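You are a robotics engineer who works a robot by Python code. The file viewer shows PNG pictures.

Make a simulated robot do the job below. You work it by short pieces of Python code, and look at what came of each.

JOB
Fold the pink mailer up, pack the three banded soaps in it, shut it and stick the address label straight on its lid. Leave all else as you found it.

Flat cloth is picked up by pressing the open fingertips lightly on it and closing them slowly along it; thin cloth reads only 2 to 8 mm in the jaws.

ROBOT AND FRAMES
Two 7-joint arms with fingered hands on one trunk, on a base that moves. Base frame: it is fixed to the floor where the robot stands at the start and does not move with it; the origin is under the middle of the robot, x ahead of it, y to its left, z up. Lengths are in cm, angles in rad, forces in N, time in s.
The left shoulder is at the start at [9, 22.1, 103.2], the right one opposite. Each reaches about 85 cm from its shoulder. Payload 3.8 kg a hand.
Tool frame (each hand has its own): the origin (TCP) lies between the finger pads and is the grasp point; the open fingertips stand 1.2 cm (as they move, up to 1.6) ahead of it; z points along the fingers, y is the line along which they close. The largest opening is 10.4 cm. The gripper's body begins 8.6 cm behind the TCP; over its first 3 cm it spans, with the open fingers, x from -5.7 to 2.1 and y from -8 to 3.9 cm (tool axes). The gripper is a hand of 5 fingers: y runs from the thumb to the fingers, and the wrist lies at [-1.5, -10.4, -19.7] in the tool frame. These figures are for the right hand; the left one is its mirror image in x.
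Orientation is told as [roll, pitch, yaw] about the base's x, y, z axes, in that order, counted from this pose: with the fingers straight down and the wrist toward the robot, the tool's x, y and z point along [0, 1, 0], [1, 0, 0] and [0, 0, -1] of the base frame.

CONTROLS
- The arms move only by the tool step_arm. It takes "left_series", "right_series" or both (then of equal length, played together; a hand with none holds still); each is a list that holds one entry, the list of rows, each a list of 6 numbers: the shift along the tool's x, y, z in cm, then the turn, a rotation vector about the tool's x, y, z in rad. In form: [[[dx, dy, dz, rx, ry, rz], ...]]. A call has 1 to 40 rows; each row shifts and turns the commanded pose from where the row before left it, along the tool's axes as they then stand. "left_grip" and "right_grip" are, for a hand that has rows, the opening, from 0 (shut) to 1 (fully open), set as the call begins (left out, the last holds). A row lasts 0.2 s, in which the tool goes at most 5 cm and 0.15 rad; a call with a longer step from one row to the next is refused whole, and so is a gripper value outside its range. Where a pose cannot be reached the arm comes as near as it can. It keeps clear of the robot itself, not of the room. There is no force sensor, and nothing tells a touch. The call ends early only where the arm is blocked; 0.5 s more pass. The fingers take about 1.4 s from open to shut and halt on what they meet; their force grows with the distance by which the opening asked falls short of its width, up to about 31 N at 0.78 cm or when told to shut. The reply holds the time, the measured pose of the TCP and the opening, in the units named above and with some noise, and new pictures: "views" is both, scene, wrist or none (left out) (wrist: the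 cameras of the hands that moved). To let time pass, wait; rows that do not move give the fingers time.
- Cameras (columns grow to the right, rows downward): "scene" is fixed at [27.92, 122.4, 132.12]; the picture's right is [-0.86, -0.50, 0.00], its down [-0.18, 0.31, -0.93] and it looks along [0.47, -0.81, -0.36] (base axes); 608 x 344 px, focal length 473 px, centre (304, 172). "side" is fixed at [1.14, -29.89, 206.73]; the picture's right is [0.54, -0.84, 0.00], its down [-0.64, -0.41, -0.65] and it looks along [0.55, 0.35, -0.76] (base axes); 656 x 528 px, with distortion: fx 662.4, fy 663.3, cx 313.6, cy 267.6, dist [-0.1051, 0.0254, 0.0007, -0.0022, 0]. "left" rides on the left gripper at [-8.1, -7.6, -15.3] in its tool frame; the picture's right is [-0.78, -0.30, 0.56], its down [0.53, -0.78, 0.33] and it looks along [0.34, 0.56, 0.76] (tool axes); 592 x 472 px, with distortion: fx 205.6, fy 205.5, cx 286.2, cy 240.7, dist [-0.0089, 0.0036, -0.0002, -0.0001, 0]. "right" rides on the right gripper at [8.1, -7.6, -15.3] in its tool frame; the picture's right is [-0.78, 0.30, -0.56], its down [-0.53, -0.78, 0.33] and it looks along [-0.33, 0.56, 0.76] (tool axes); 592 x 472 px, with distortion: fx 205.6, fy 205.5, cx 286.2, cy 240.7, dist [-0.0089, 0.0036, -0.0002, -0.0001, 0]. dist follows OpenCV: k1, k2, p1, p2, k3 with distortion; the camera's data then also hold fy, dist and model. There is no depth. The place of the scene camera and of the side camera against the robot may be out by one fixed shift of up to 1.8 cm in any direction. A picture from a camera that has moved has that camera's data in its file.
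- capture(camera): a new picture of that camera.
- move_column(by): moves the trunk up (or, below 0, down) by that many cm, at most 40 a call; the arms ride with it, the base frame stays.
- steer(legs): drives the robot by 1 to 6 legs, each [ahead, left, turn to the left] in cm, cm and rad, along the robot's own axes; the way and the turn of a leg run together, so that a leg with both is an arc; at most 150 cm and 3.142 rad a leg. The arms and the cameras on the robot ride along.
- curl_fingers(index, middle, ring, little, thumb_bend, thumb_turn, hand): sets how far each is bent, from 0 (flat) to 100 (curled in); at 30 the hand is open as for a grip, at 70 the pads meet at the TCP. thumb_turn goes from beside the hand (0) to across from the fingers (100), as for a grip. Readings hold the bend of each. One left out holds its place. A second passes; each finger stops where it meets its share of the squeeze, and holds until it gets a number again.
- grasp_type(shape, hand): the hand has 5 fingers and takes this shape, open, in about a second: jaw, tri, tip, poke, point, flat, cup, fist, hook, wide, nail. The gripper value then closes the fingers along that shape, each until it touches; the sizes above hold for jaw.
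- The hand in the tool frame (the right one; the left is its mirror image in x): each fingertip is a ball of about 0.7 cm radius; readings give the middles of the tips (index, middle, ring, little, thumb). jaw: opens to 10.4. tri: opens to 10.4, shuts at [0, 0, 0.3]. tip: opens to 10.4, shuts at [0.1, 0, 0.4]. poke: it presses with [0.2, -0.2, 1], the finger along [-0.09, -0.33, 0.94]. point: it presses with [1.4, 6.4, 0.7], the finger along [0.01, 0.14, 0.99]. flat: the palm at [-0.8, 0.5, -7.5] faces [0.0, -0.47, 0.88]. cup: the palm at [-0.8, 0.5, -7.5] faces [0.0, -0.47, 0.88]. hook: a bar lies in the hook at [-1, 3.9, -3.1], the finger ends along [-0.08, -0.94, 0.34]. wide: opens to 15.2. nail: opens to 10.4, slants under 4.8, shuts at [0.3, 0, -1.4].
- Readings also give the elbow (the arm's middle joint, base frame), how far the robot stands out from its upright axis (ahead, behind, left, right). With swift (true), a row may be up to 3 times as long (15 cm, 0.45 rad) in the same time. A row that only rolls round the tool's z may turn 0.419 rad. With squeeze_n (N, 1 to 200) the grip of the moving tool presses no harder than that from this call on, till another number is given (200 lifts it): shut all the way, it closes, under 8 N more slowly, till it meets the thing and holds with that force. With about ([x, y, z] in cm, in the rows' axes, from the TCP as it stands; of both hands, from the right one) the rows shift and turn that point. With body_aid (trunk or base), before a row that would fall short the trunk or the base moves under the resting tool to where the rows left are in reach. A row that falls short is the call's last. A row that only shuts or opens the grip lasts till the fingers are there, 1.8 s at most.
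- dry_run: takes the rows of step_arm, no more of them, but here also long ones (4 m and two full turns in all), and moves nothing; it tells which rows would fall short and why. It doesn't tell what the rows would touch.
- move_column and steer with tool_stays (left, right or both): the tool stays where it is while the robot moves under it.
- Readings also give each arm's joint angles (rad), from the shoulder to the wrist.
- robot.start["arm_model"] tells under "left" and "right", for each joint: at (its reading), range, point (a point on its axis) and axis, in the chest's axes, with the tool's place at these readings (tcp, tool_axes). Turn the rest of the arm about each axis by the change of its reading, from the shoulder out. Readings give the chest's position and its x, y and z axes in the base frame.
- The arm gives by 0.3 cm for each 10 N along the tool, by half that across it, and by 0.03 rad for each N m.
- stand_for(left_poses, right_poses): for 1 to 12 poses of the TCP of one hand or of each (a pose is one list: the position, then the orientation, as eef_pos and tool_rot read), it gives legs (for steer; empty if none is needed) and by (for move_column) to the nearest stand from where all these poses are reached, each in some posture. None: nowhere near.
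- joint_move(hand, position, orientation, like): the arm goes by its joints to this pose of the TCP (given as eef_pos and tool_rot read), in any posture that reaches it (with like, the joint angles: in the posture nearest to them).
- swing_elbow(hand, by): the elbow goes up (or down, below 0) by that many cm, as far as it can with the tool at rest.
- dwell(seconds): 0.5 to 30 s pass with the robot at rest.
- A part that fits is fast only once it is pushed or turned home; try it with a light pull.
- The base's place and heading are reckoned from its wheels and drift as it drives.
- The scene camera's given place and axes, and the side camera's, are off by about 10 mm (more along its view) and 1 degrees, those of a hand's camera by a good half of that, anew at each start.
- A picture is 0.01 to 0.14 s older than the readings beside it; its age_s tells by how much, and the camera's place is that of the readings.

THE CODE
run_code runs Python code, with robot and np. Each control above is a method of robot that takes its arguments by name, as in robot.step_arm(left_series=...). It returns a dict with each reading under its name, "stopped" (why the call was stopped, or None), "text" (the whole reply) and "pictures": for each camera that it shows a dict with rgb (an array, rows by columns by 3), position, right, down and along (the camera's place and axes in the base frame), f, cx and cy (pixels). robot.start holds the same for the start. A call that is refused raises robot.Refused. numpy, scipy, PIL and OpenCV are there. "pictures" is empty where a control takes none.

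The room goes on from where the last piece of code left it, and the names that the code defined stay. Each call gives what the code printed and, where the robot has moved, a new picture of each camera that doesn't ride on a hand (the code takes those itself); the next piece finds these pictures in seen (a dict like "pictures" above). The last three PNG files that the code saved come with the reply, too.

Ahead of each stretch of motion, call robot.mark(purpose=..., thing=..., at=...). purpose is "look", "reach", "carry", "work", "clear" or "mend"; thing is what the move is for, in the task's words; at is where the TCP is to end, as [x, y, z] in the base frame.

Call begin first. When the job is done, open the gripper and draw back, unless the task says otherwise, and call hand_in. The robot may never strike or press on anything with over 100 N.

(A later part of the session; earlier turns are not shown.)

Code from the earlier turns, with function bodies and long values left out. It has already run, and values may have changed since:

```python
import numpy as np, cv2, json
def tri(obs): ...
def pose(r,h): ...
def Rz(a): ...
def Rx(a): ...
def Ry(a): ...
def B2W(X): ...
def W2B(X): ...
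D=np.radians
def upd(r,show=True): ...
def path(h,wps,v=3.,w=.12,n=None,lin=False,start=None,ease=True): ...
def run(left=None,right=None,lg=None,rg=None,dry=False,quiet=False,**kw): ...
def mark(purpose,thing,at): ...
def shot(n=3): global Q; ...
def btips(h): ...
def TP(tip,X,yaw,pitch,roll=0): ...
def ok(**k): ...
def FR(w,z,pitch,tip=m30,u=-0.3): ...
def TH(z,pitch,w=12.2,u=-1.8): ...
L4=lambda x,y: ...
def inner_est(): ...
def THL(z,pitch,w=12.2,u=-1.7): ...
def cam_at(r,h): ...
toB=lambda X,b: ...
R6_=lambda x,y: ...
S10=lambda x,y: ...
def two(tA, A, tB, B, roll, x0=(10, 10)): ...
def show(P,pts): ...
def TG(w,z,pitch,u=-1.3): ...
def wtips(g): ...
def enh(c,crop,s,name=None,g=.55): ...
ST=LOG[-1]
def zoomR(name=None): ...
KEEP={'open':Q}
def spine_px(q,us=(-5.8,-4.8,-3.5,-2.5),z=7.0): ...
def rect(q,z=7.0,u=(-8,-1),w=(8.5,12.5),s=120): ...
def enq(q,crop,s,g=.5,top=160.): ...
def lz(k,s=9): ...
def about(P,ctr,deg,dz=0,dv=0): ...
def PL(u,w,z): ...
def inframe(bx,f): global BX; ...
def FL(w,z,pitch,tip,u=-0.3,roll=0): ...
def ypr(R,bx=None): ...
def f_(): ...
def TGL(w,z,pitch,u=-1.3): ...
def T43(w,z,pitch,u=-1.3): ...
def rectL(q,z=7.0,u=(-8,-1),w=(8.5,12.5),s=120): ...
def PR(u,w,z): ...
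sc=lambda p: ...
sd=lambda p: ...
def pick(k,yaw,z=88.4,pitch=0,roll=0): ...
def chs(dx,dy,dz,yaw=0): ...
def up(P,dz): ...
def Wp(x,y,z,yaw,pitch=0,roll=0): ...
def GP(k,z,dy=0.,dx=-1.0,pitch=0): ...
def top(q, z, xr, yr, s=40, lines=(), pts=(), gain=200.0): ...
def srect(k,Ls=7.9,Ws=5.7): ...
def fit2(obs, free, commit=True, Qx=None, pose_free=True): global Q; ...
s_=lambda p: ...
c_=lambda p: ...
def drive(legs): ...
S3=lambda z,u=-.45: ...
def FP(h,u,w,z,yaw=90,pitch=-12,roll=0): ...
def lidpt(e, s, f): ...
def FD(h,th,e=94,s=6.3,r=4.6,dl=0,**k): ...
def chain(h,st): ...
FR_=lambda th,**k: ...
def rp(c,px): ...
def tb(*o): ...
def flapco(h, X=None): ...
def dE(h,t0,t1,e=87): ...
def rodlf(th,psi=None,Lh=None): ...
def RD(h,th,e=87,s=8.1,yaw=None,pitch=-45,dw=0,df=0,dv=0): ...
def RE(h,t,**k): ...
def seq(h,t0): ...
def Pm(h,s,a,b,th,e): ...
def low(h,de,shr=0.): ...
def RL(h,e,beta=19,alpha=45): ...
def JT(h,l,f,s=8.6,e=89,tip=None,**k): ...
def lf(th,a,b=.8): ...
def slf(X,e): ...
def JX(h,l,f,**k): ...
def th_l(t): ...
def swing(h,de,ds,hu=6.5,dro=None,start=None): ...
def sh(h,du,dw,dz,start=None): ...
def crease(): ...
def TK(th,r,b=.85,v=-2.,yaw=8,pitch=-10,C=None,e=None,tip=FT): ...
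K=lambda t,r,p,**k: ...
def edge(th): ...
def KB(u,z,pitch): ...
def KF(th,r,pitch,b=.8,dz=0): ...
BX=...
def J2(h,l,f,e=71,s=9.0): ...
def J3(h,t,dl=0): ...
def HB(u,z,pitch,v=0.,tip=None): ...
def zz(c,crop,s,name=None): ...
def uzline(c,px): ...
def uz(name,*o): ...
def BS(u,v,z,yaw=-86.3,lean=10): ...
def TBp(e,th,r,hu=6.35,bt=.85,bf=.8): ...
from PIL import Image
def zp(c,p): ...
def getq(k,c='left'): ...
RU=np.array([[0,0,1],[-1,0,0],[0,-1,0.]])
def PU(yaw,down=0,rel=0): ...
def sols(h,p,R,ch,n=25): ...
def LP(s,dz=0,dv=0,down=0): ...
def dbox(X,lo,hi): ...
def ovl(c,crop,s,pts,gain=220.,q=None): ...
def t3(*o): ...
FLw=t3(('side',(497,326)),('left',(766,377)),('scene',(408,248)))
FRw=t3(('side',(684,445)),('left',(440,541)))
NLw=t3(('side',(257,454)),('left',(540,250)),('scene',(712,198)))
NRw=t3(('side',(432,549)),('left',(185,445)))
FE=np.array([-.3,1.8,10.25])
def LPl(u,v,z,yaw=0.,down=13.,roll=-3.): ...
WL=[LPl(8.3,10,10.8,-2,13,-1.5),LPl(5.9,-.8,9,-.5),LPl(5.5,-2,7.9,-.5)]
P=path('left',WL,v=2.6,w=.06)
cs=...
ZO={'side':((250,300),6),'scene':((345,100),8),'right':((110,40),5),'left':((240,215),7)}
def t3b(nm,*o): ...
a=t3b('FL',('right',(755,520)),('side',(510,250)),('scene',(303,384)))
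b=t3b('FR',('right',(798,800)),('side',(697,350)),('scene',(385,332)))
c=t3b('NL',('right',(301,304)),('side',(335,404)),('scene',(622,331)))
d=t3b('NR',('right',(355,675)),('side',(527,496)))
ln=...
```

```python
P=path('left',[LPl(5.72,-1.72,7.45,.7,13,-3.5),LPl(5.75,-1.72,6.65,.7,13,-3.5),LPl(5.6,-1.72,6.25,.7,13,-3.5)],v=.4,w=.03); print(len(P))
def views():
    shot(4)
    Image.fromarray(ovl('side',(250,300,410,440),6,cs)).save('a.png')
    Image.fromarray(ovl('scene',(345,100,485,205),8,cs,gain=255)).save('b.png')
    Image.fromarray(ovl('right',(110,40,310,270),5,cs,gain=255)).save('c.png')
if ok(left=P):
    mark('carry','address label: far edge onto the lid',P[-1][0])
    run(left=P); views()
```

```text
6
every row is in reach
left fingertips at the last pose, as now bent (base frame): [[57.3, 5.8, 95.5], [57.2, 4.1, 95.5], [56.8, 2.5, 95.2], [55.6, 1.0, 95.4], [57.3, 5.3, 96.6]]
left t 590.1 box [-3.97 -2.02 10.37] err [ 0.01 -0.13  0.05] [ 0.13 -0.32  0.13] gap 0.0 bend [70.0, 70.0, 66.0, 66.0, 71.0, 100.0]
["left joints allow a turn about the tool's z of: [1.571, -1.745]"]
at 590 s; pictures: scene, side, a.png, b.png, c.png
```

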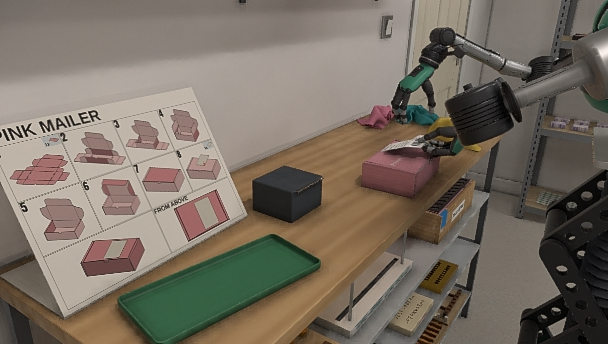

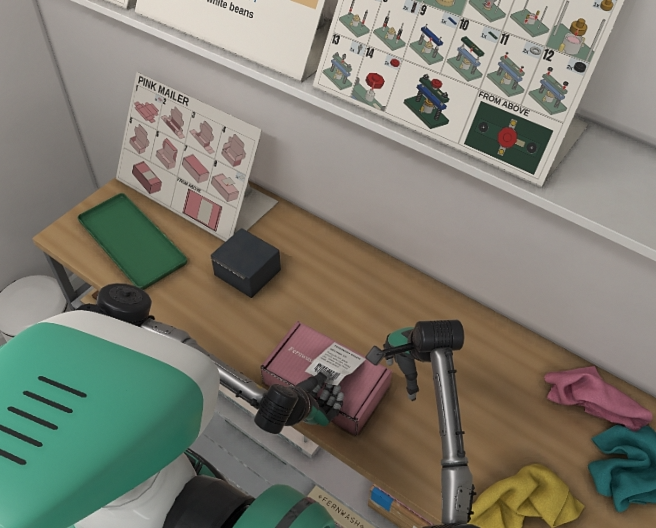

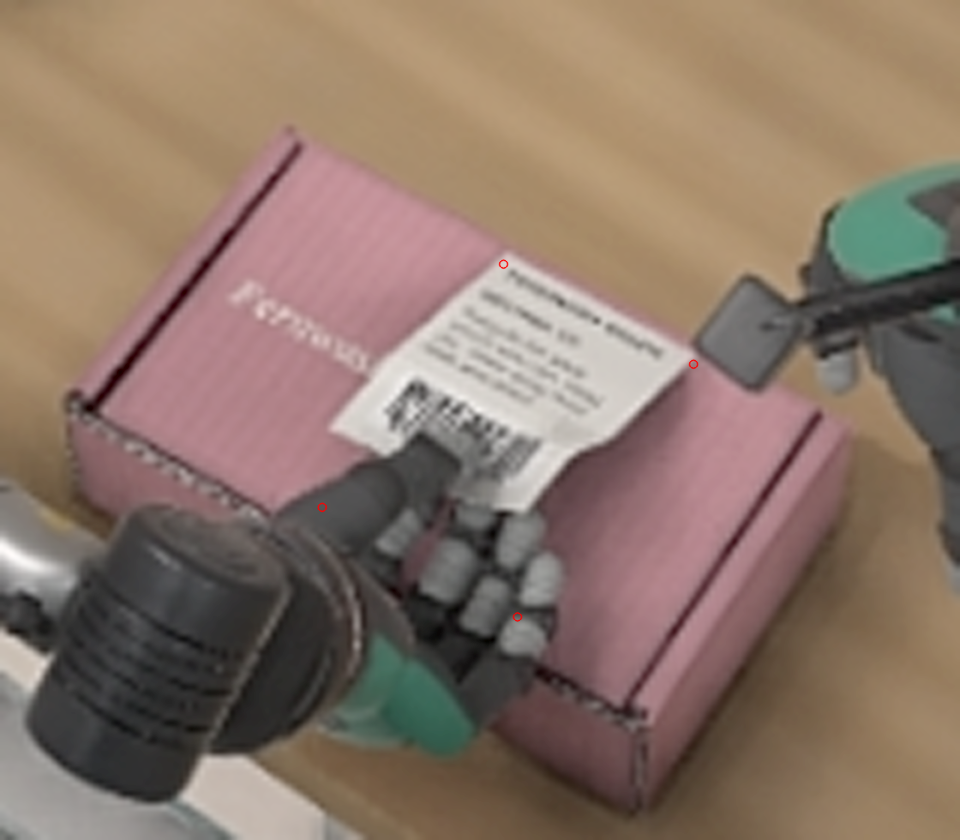

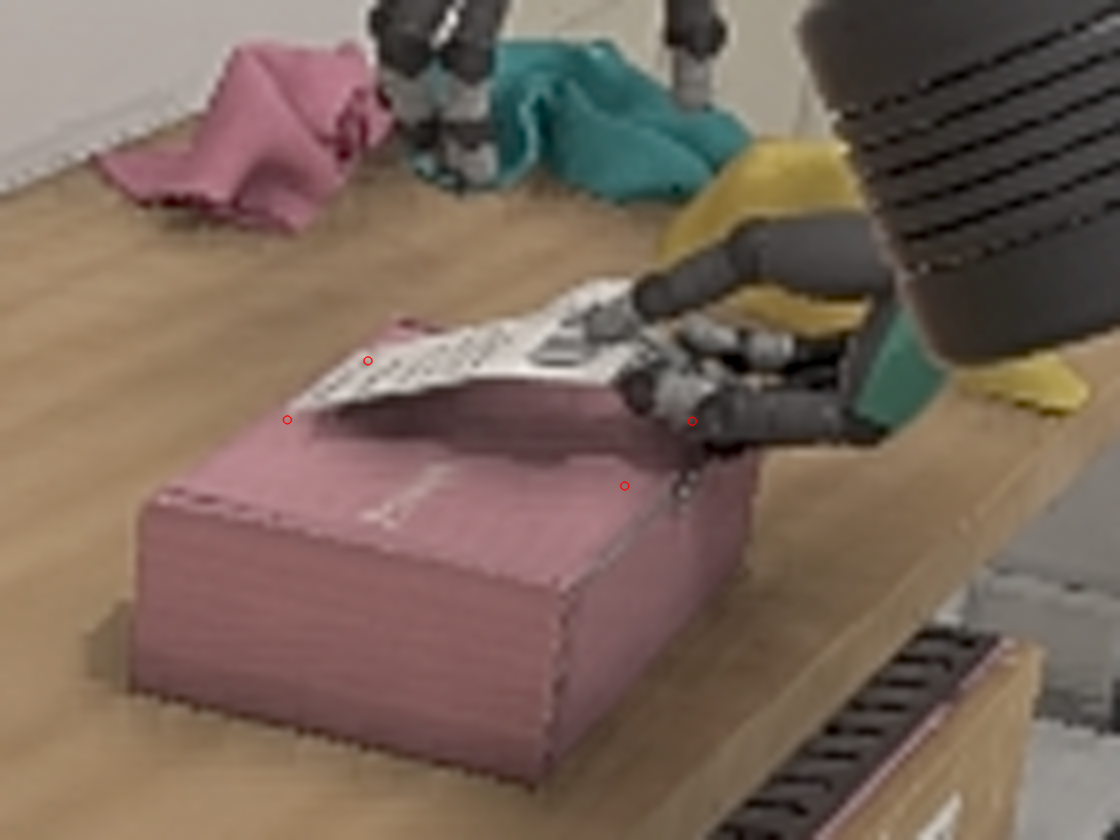

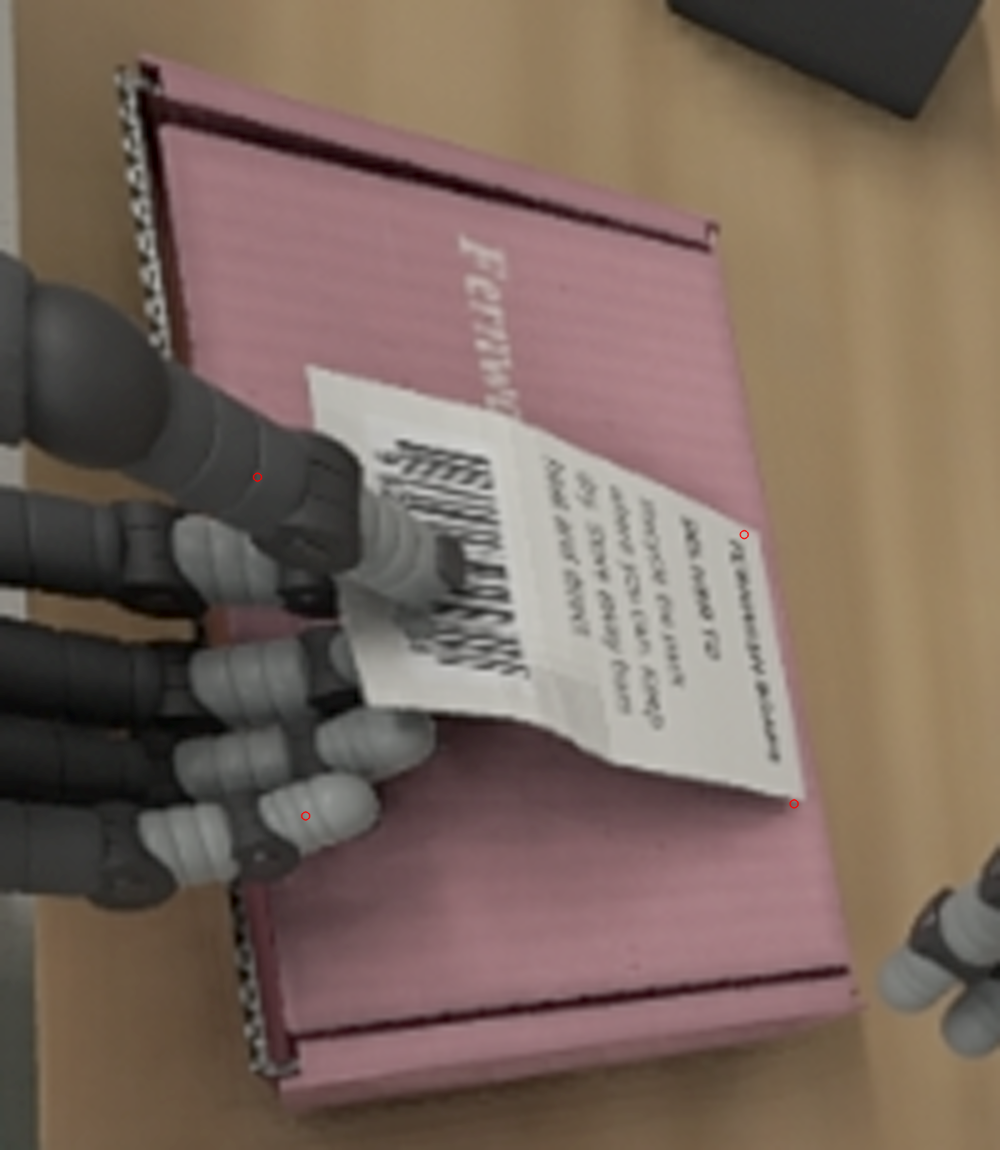

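```python
a=t3b('FL',('right',(758,533)),('side',(506,252)),('scene',(285,412)))
b=t3b('FR',('right',(804,797)),('side',(695,352)),('scene',(368,348)))
Image.fromarray(np.vstack([top(Q['right'],85.96+6.7,(52,70),(-6,21),36,ln,gain=210),top(Q['side'],85.96+6.7,(52,70),(-6,21),36,ln,gain=230)])).save('a.png')
Image.fromarray(ovl('left',(240,215,400,335),7,cs,gain=255)).save('b.png')
Image.fromarray(ovl('scene',(372,125,452,175),14,cs,gain=255)).save('c.png')
```

```text
FL [5.78 1.77 6.97] [0.09, 0.11, 0.13]
FR [ 5.63 -5.79  7.18] [0.01, 0.07, 0.07]
at 590 s; pictures: a.png, b.png, c.png
```

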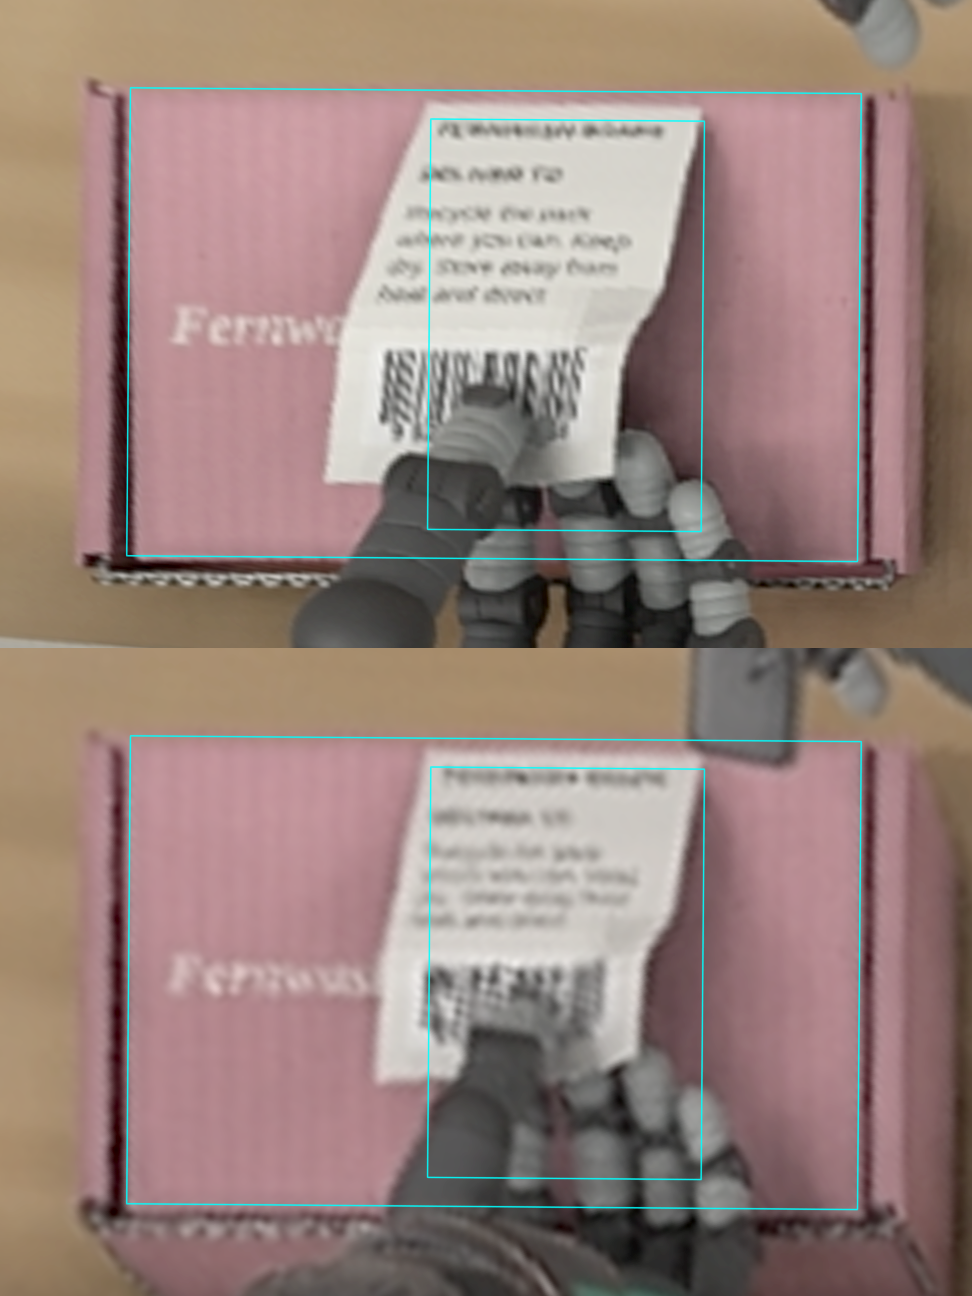

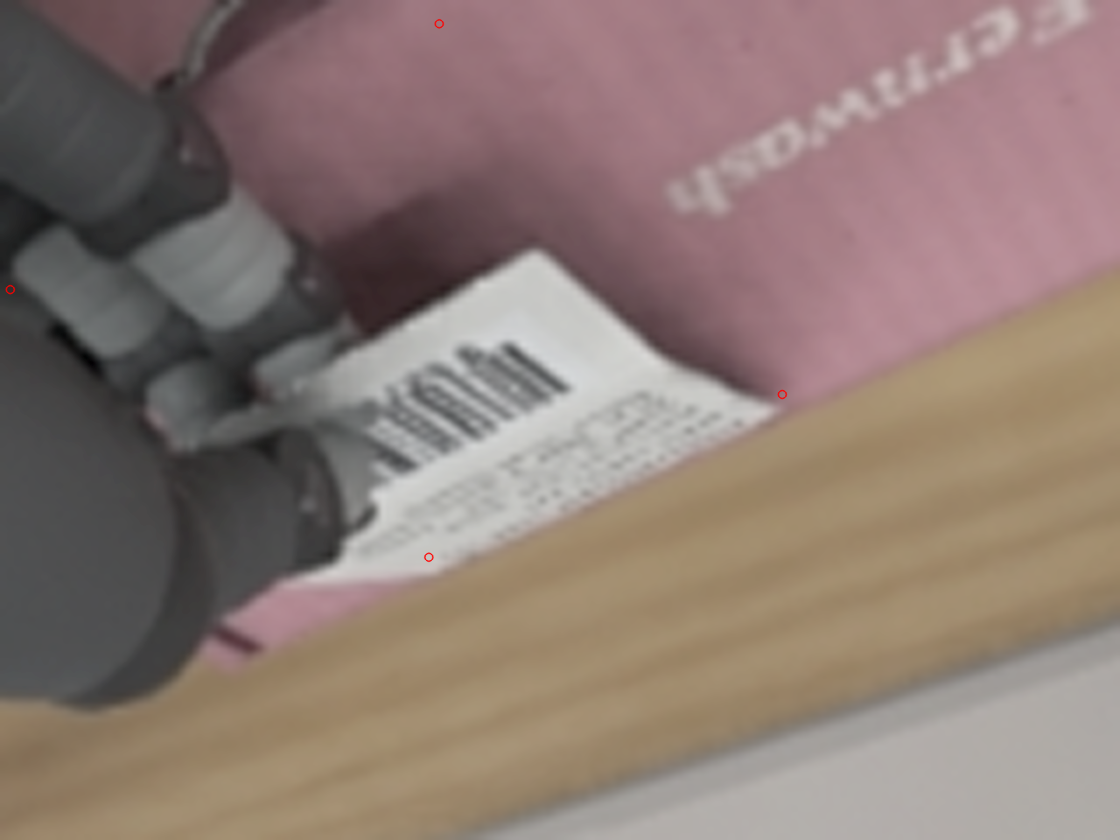

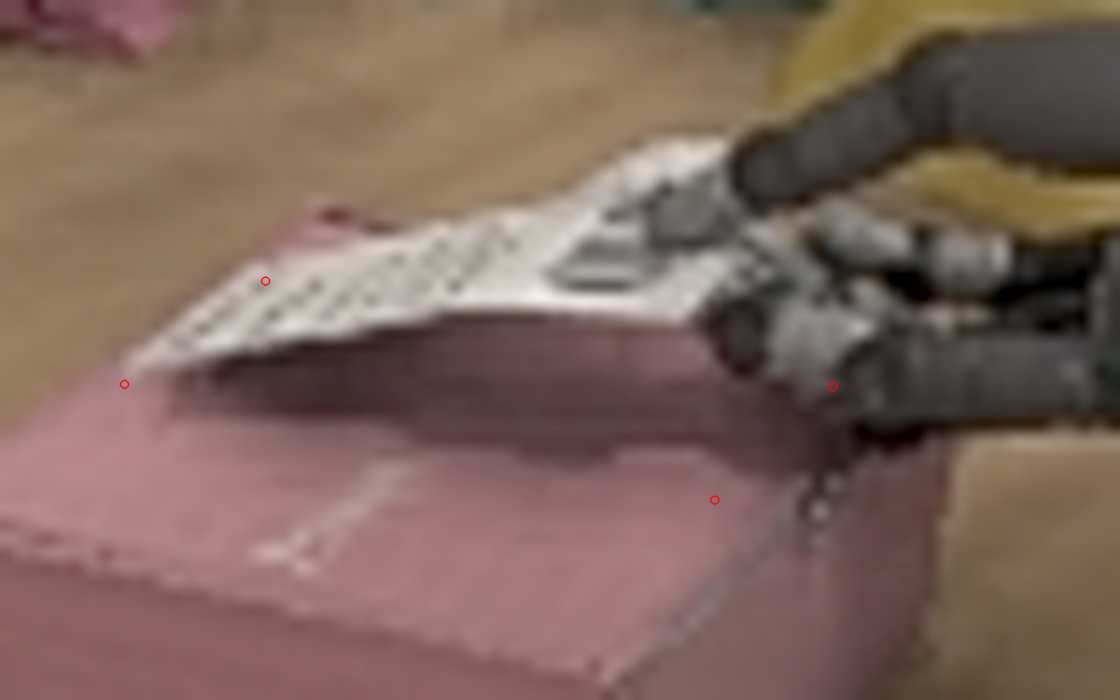

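```python
FI2=np.array([-.25,4.6,.4]); print(ST['right_fingertips'])
def RP(u,v,z,yaw=50,pitch=20,roll=0):
    p,R=TP(FI2,[u,v,z],yaw,pitch,roll); return (p+np.array([.1,.2,0]),R)
PR_=path('right',[RP(4.9,-5,11.5,50,18),RP(4.6,-2.1,9.2),RP(4.6,-2,8.5)],v=1.6,w=.06)
PL_=path('left',[LPl(5.27,-1.72,5.95,1.2,13,-3.0)],n=4)
print(len(PR_))
if ok(left=PL_,right=PR_):
    mark('reach','address label: far end, to press it on',PR_[-1][0])
    run(left=PL_,right=PR_); print(btips('right'))
    shot(4)
    Image.fromarray(np.vstack([top(Q['right'],85.96+6.8,(52,70),(-6,21),36,ln,gain=210),top(Q['side'],85.96+6.8,(52,70),(-6,21),36,ln,gain=230)])).save('a.png')
    Image.fromarray(ovl('left',(240,215,400,335),7,cs,gain=255)).save('b.png')
    Image.fromarray(ovl('scene',(362,110,462,180),11,cs,gain=255)).save('c.png')
```

```text
[[0.66, 4.54, 0.4], [-1.05, 4.54, 0.38], [-2.83, 4.68, 0.14], [-4.24, 4.8, -1.49], [0.01, -4.74, 0.27]]
9
every row is in reach
left fingertips at the last pose, as now bent (base frame): [[57.0, 5.7, 95.2], [56.9, 4.0, 95.2], [56.5, 2.4, 94.9], [55.3, 0.9, 95.1], [57.0, 5.2, 96.3]]
right fingertips at the last pose, as now bent (base frame): [[65.1, 5.8, 94.4], [66.4, 4.7, 94.4], [67.8, 3.7, 94.6], [69.3, 3.3, 96.1], [59.9, -1.2, 97.7]]
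left t 592.2 box [-4.43 -2.22 10.08] err [-0.12 -0.21  0.06] [ 0.08  0.14 -0.04] gap 0.0 bend [70.0, 70.0, 66.0, 66.0, 71.0, 100.0]
right t 592.2 box [ 1.56 -5.01 10.32] err [-0.26 -0.16 -0.13] [ 0.35  0.05 -0.02] gap 7.65 bend [40.0, 40.0, 40.0, 41.0, 41.0, 99.0]
["left joints allow a turn about the tool's z of: [1.571, -1.92]", "right joints allow a turn about the tool's z of: [2.443, -1.222]"]
[[ 3.7  -1.41  8.41]
 [ 5.02 -2.5   8.42]
 [ 6.52 -3.49  8.59]
 [ 8.03 -3.89 10.08]
 [-1.38 -8.49 11.67]]
at 592 s; pictures: scene, side, a.png, b.png, c.png
```

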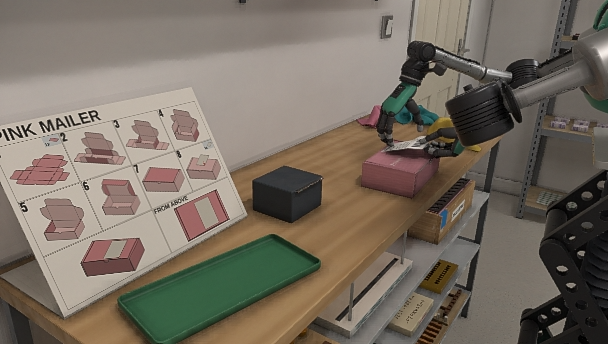

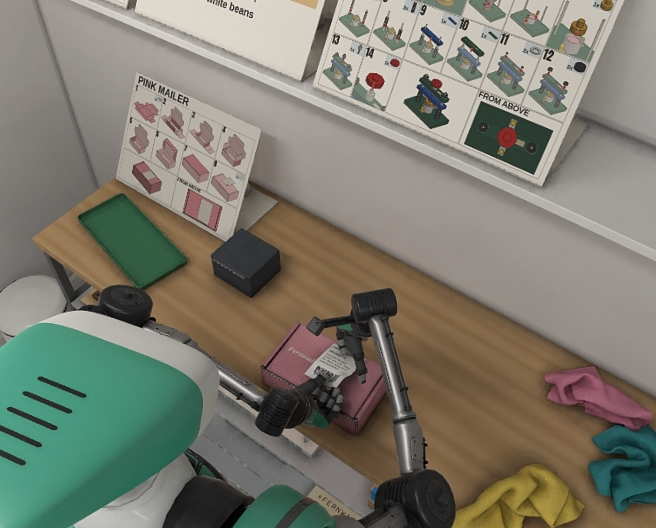

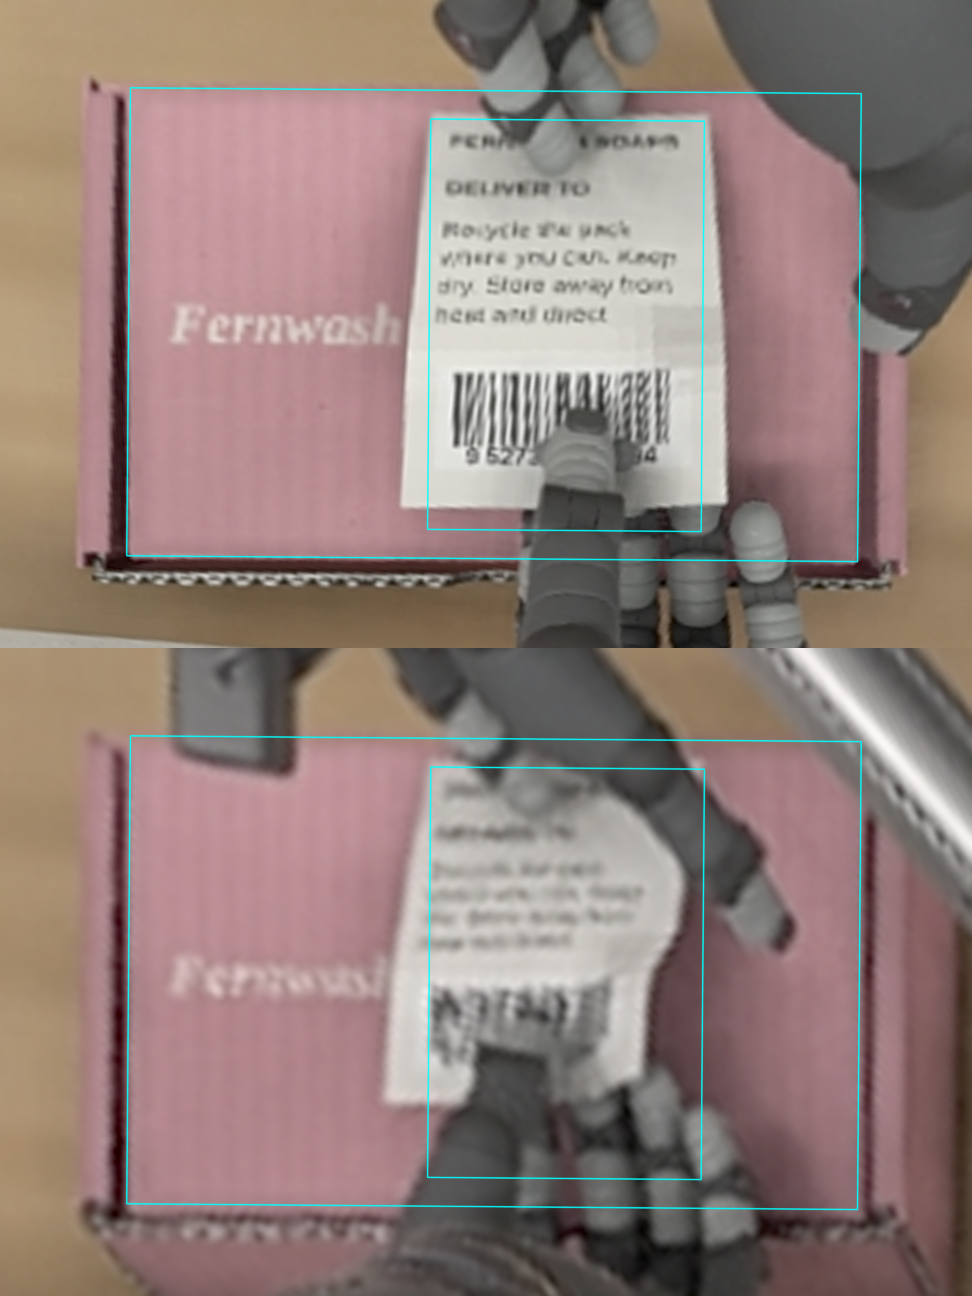

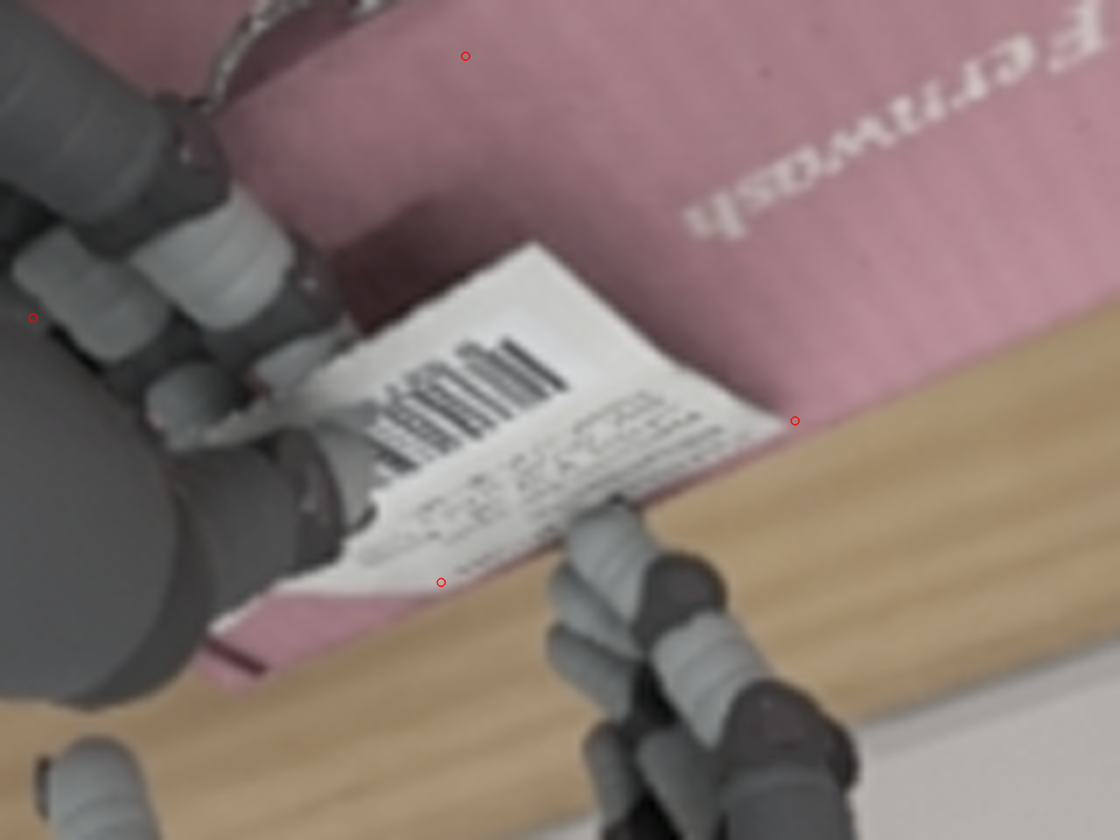

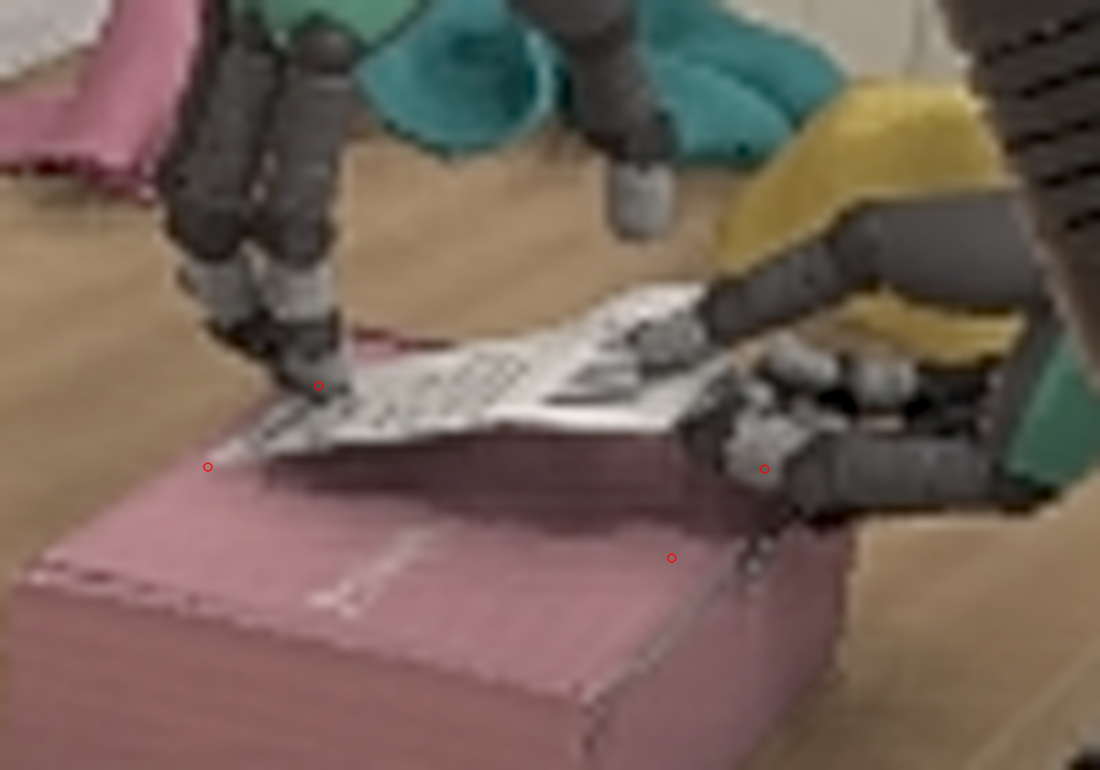

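```python
PR_=path('right',[RP(4.7,-2,7.15)],n=4)
def views2():
    shot(4)
    Image.fromarray(np.vstack([top(Q['right'],85.96+6.8,(52,70),(-6,21),36,ln,gain=210),top(Q['side'],85.96+6.8,(52,70),(-6,21),36,ln,gain=230)])).save('a.png')
    Image.fromarray(ovl('left',(240,195,420,335),6,cs,gain=255)).save('b.png')
    Image.fromarray(ovl('scene',(362,110,462,180),11,cs,gain=255)).save('c.png')
if ok(right=PR_):
    mark('work','address label: press its far end on',PR_[-1][0])
    run(right=PR_); print(btips('right')); views2()
```

```text
every row is in reach
right fingertips at the last pose, as now bent (base frame): [[65.2, 5.8, 93.0], [66.5, 4.7, 93.0], [67.9, 3.7, 93.3], [69.4, 3.3, 94.7], [60.0, -1.2, 96.3]]
right t 593.5 box [ 1.85 -4.94  9.42] err [-0.06 -0.09  0.32] [ 0.88 -0.39  0.03] gap 7.49 bend [41.0, 41.0, 40.0, 41.0, 41.0, 99.0]
["right joints allow a turn about the tool's z of: [1.396, -1.222]"]
[[ 3.96 -1.52  7.55]
 [ 5.27 -2.57  7.66]
 [ 6.83 -3.39  7.74]
 [ 8.33 -3.81  9.24]
 [-1.08 -8.43 10.71]]
at 593 s; pictures: scene, side, a.png, b.png, c.png
```

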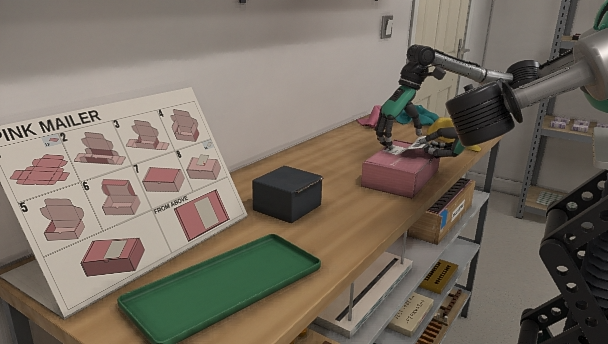

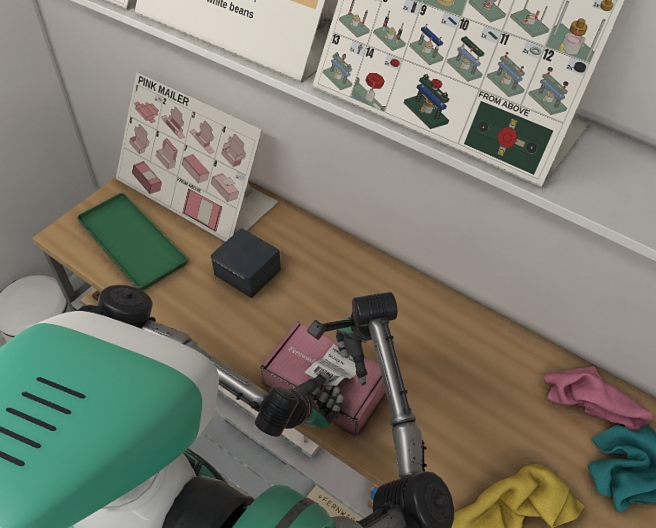

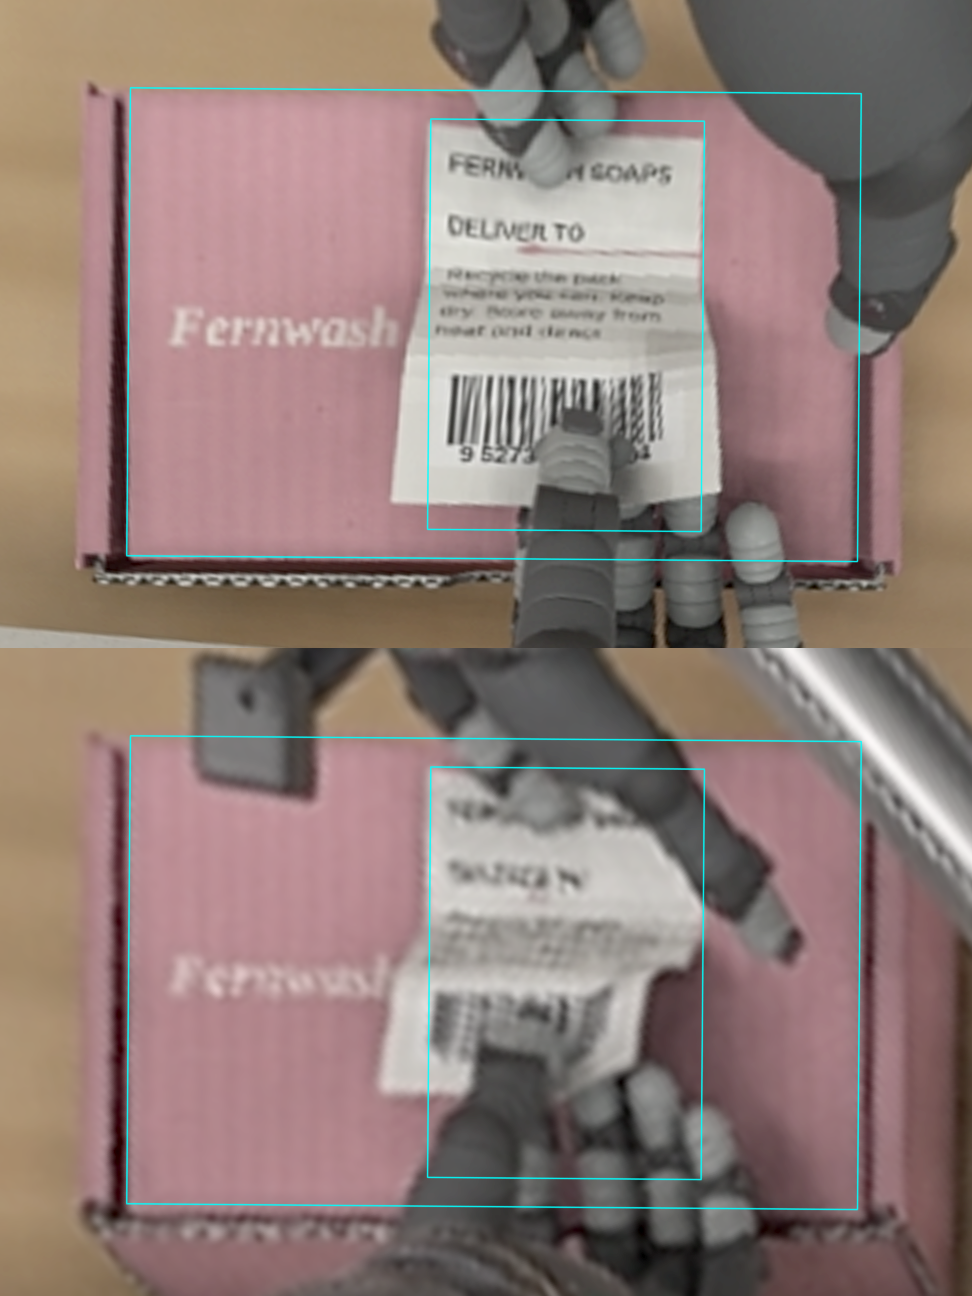

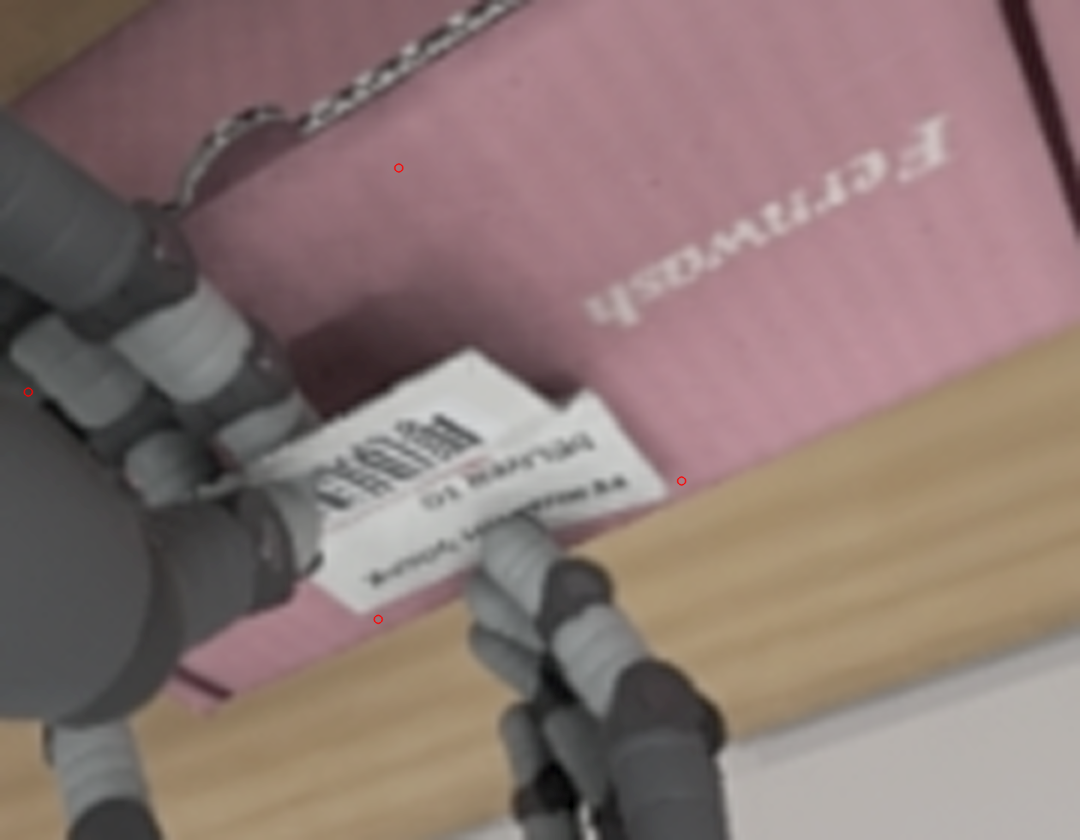

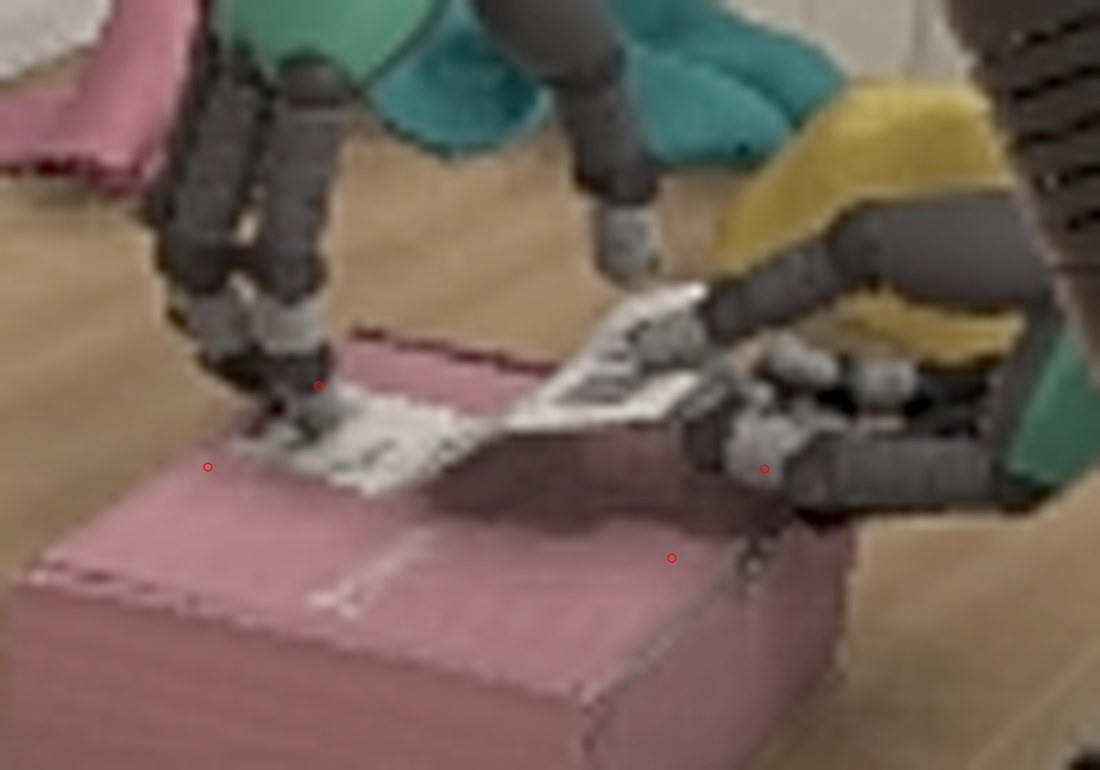

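```python
mark('clear','address label: let go of its near end',sh('left',-3.6,0,0)[0])
r=upd(robot.curl_fingers(thumb_bend=56,hand='left')); print(ST['left_fingertips'])
PL_=path('left',[sh('left',-1.5,0,-.05),sh('left',-3.8,0,.1)],v=.8)
if ok(left=PL_):
    run(left=PL_); print(btips('right')); views2()
```

```text
[[-0.67, 0.7, 0.37], [1.19, 0.61, 0.26], [2.73, 1.21, 0.02], [4.14, 1.37, -1.17], [0.31, -2.4, 0.29]]
every row is in reach
left fingertips at the last pose, as now bent (base frame): [[53.2, 5.8, 95.2], [53.1, 4.0, 95.4], [52.7, 2.4, 95.0], [51.5, 0.9, 95.2], [53.8, 5.1, 98.3]]
left t 596.6 box [-8.15 -2.17 10.  ] err [-0.04 -0.16 -0.12] [ 0.18 -0.19  0.07] gap 1.71 bend [70.0, 70.0, 66.0, 66.0, 58.0, 100.0]
["left joints allow a turn about the tool's z of: [1.396, -3.84]"]
[[ 4.17 -1.21  7.6 ]
 [ 5.56 -2.33  7.63]
 [ 6.85 -3.36  7.77]
 [ 8.35 -3.78  9.27]
 [-1.06 -8.42 10.7 ]]
at 597 s; pictures: scene, side, a.png, b.png, c.png
```

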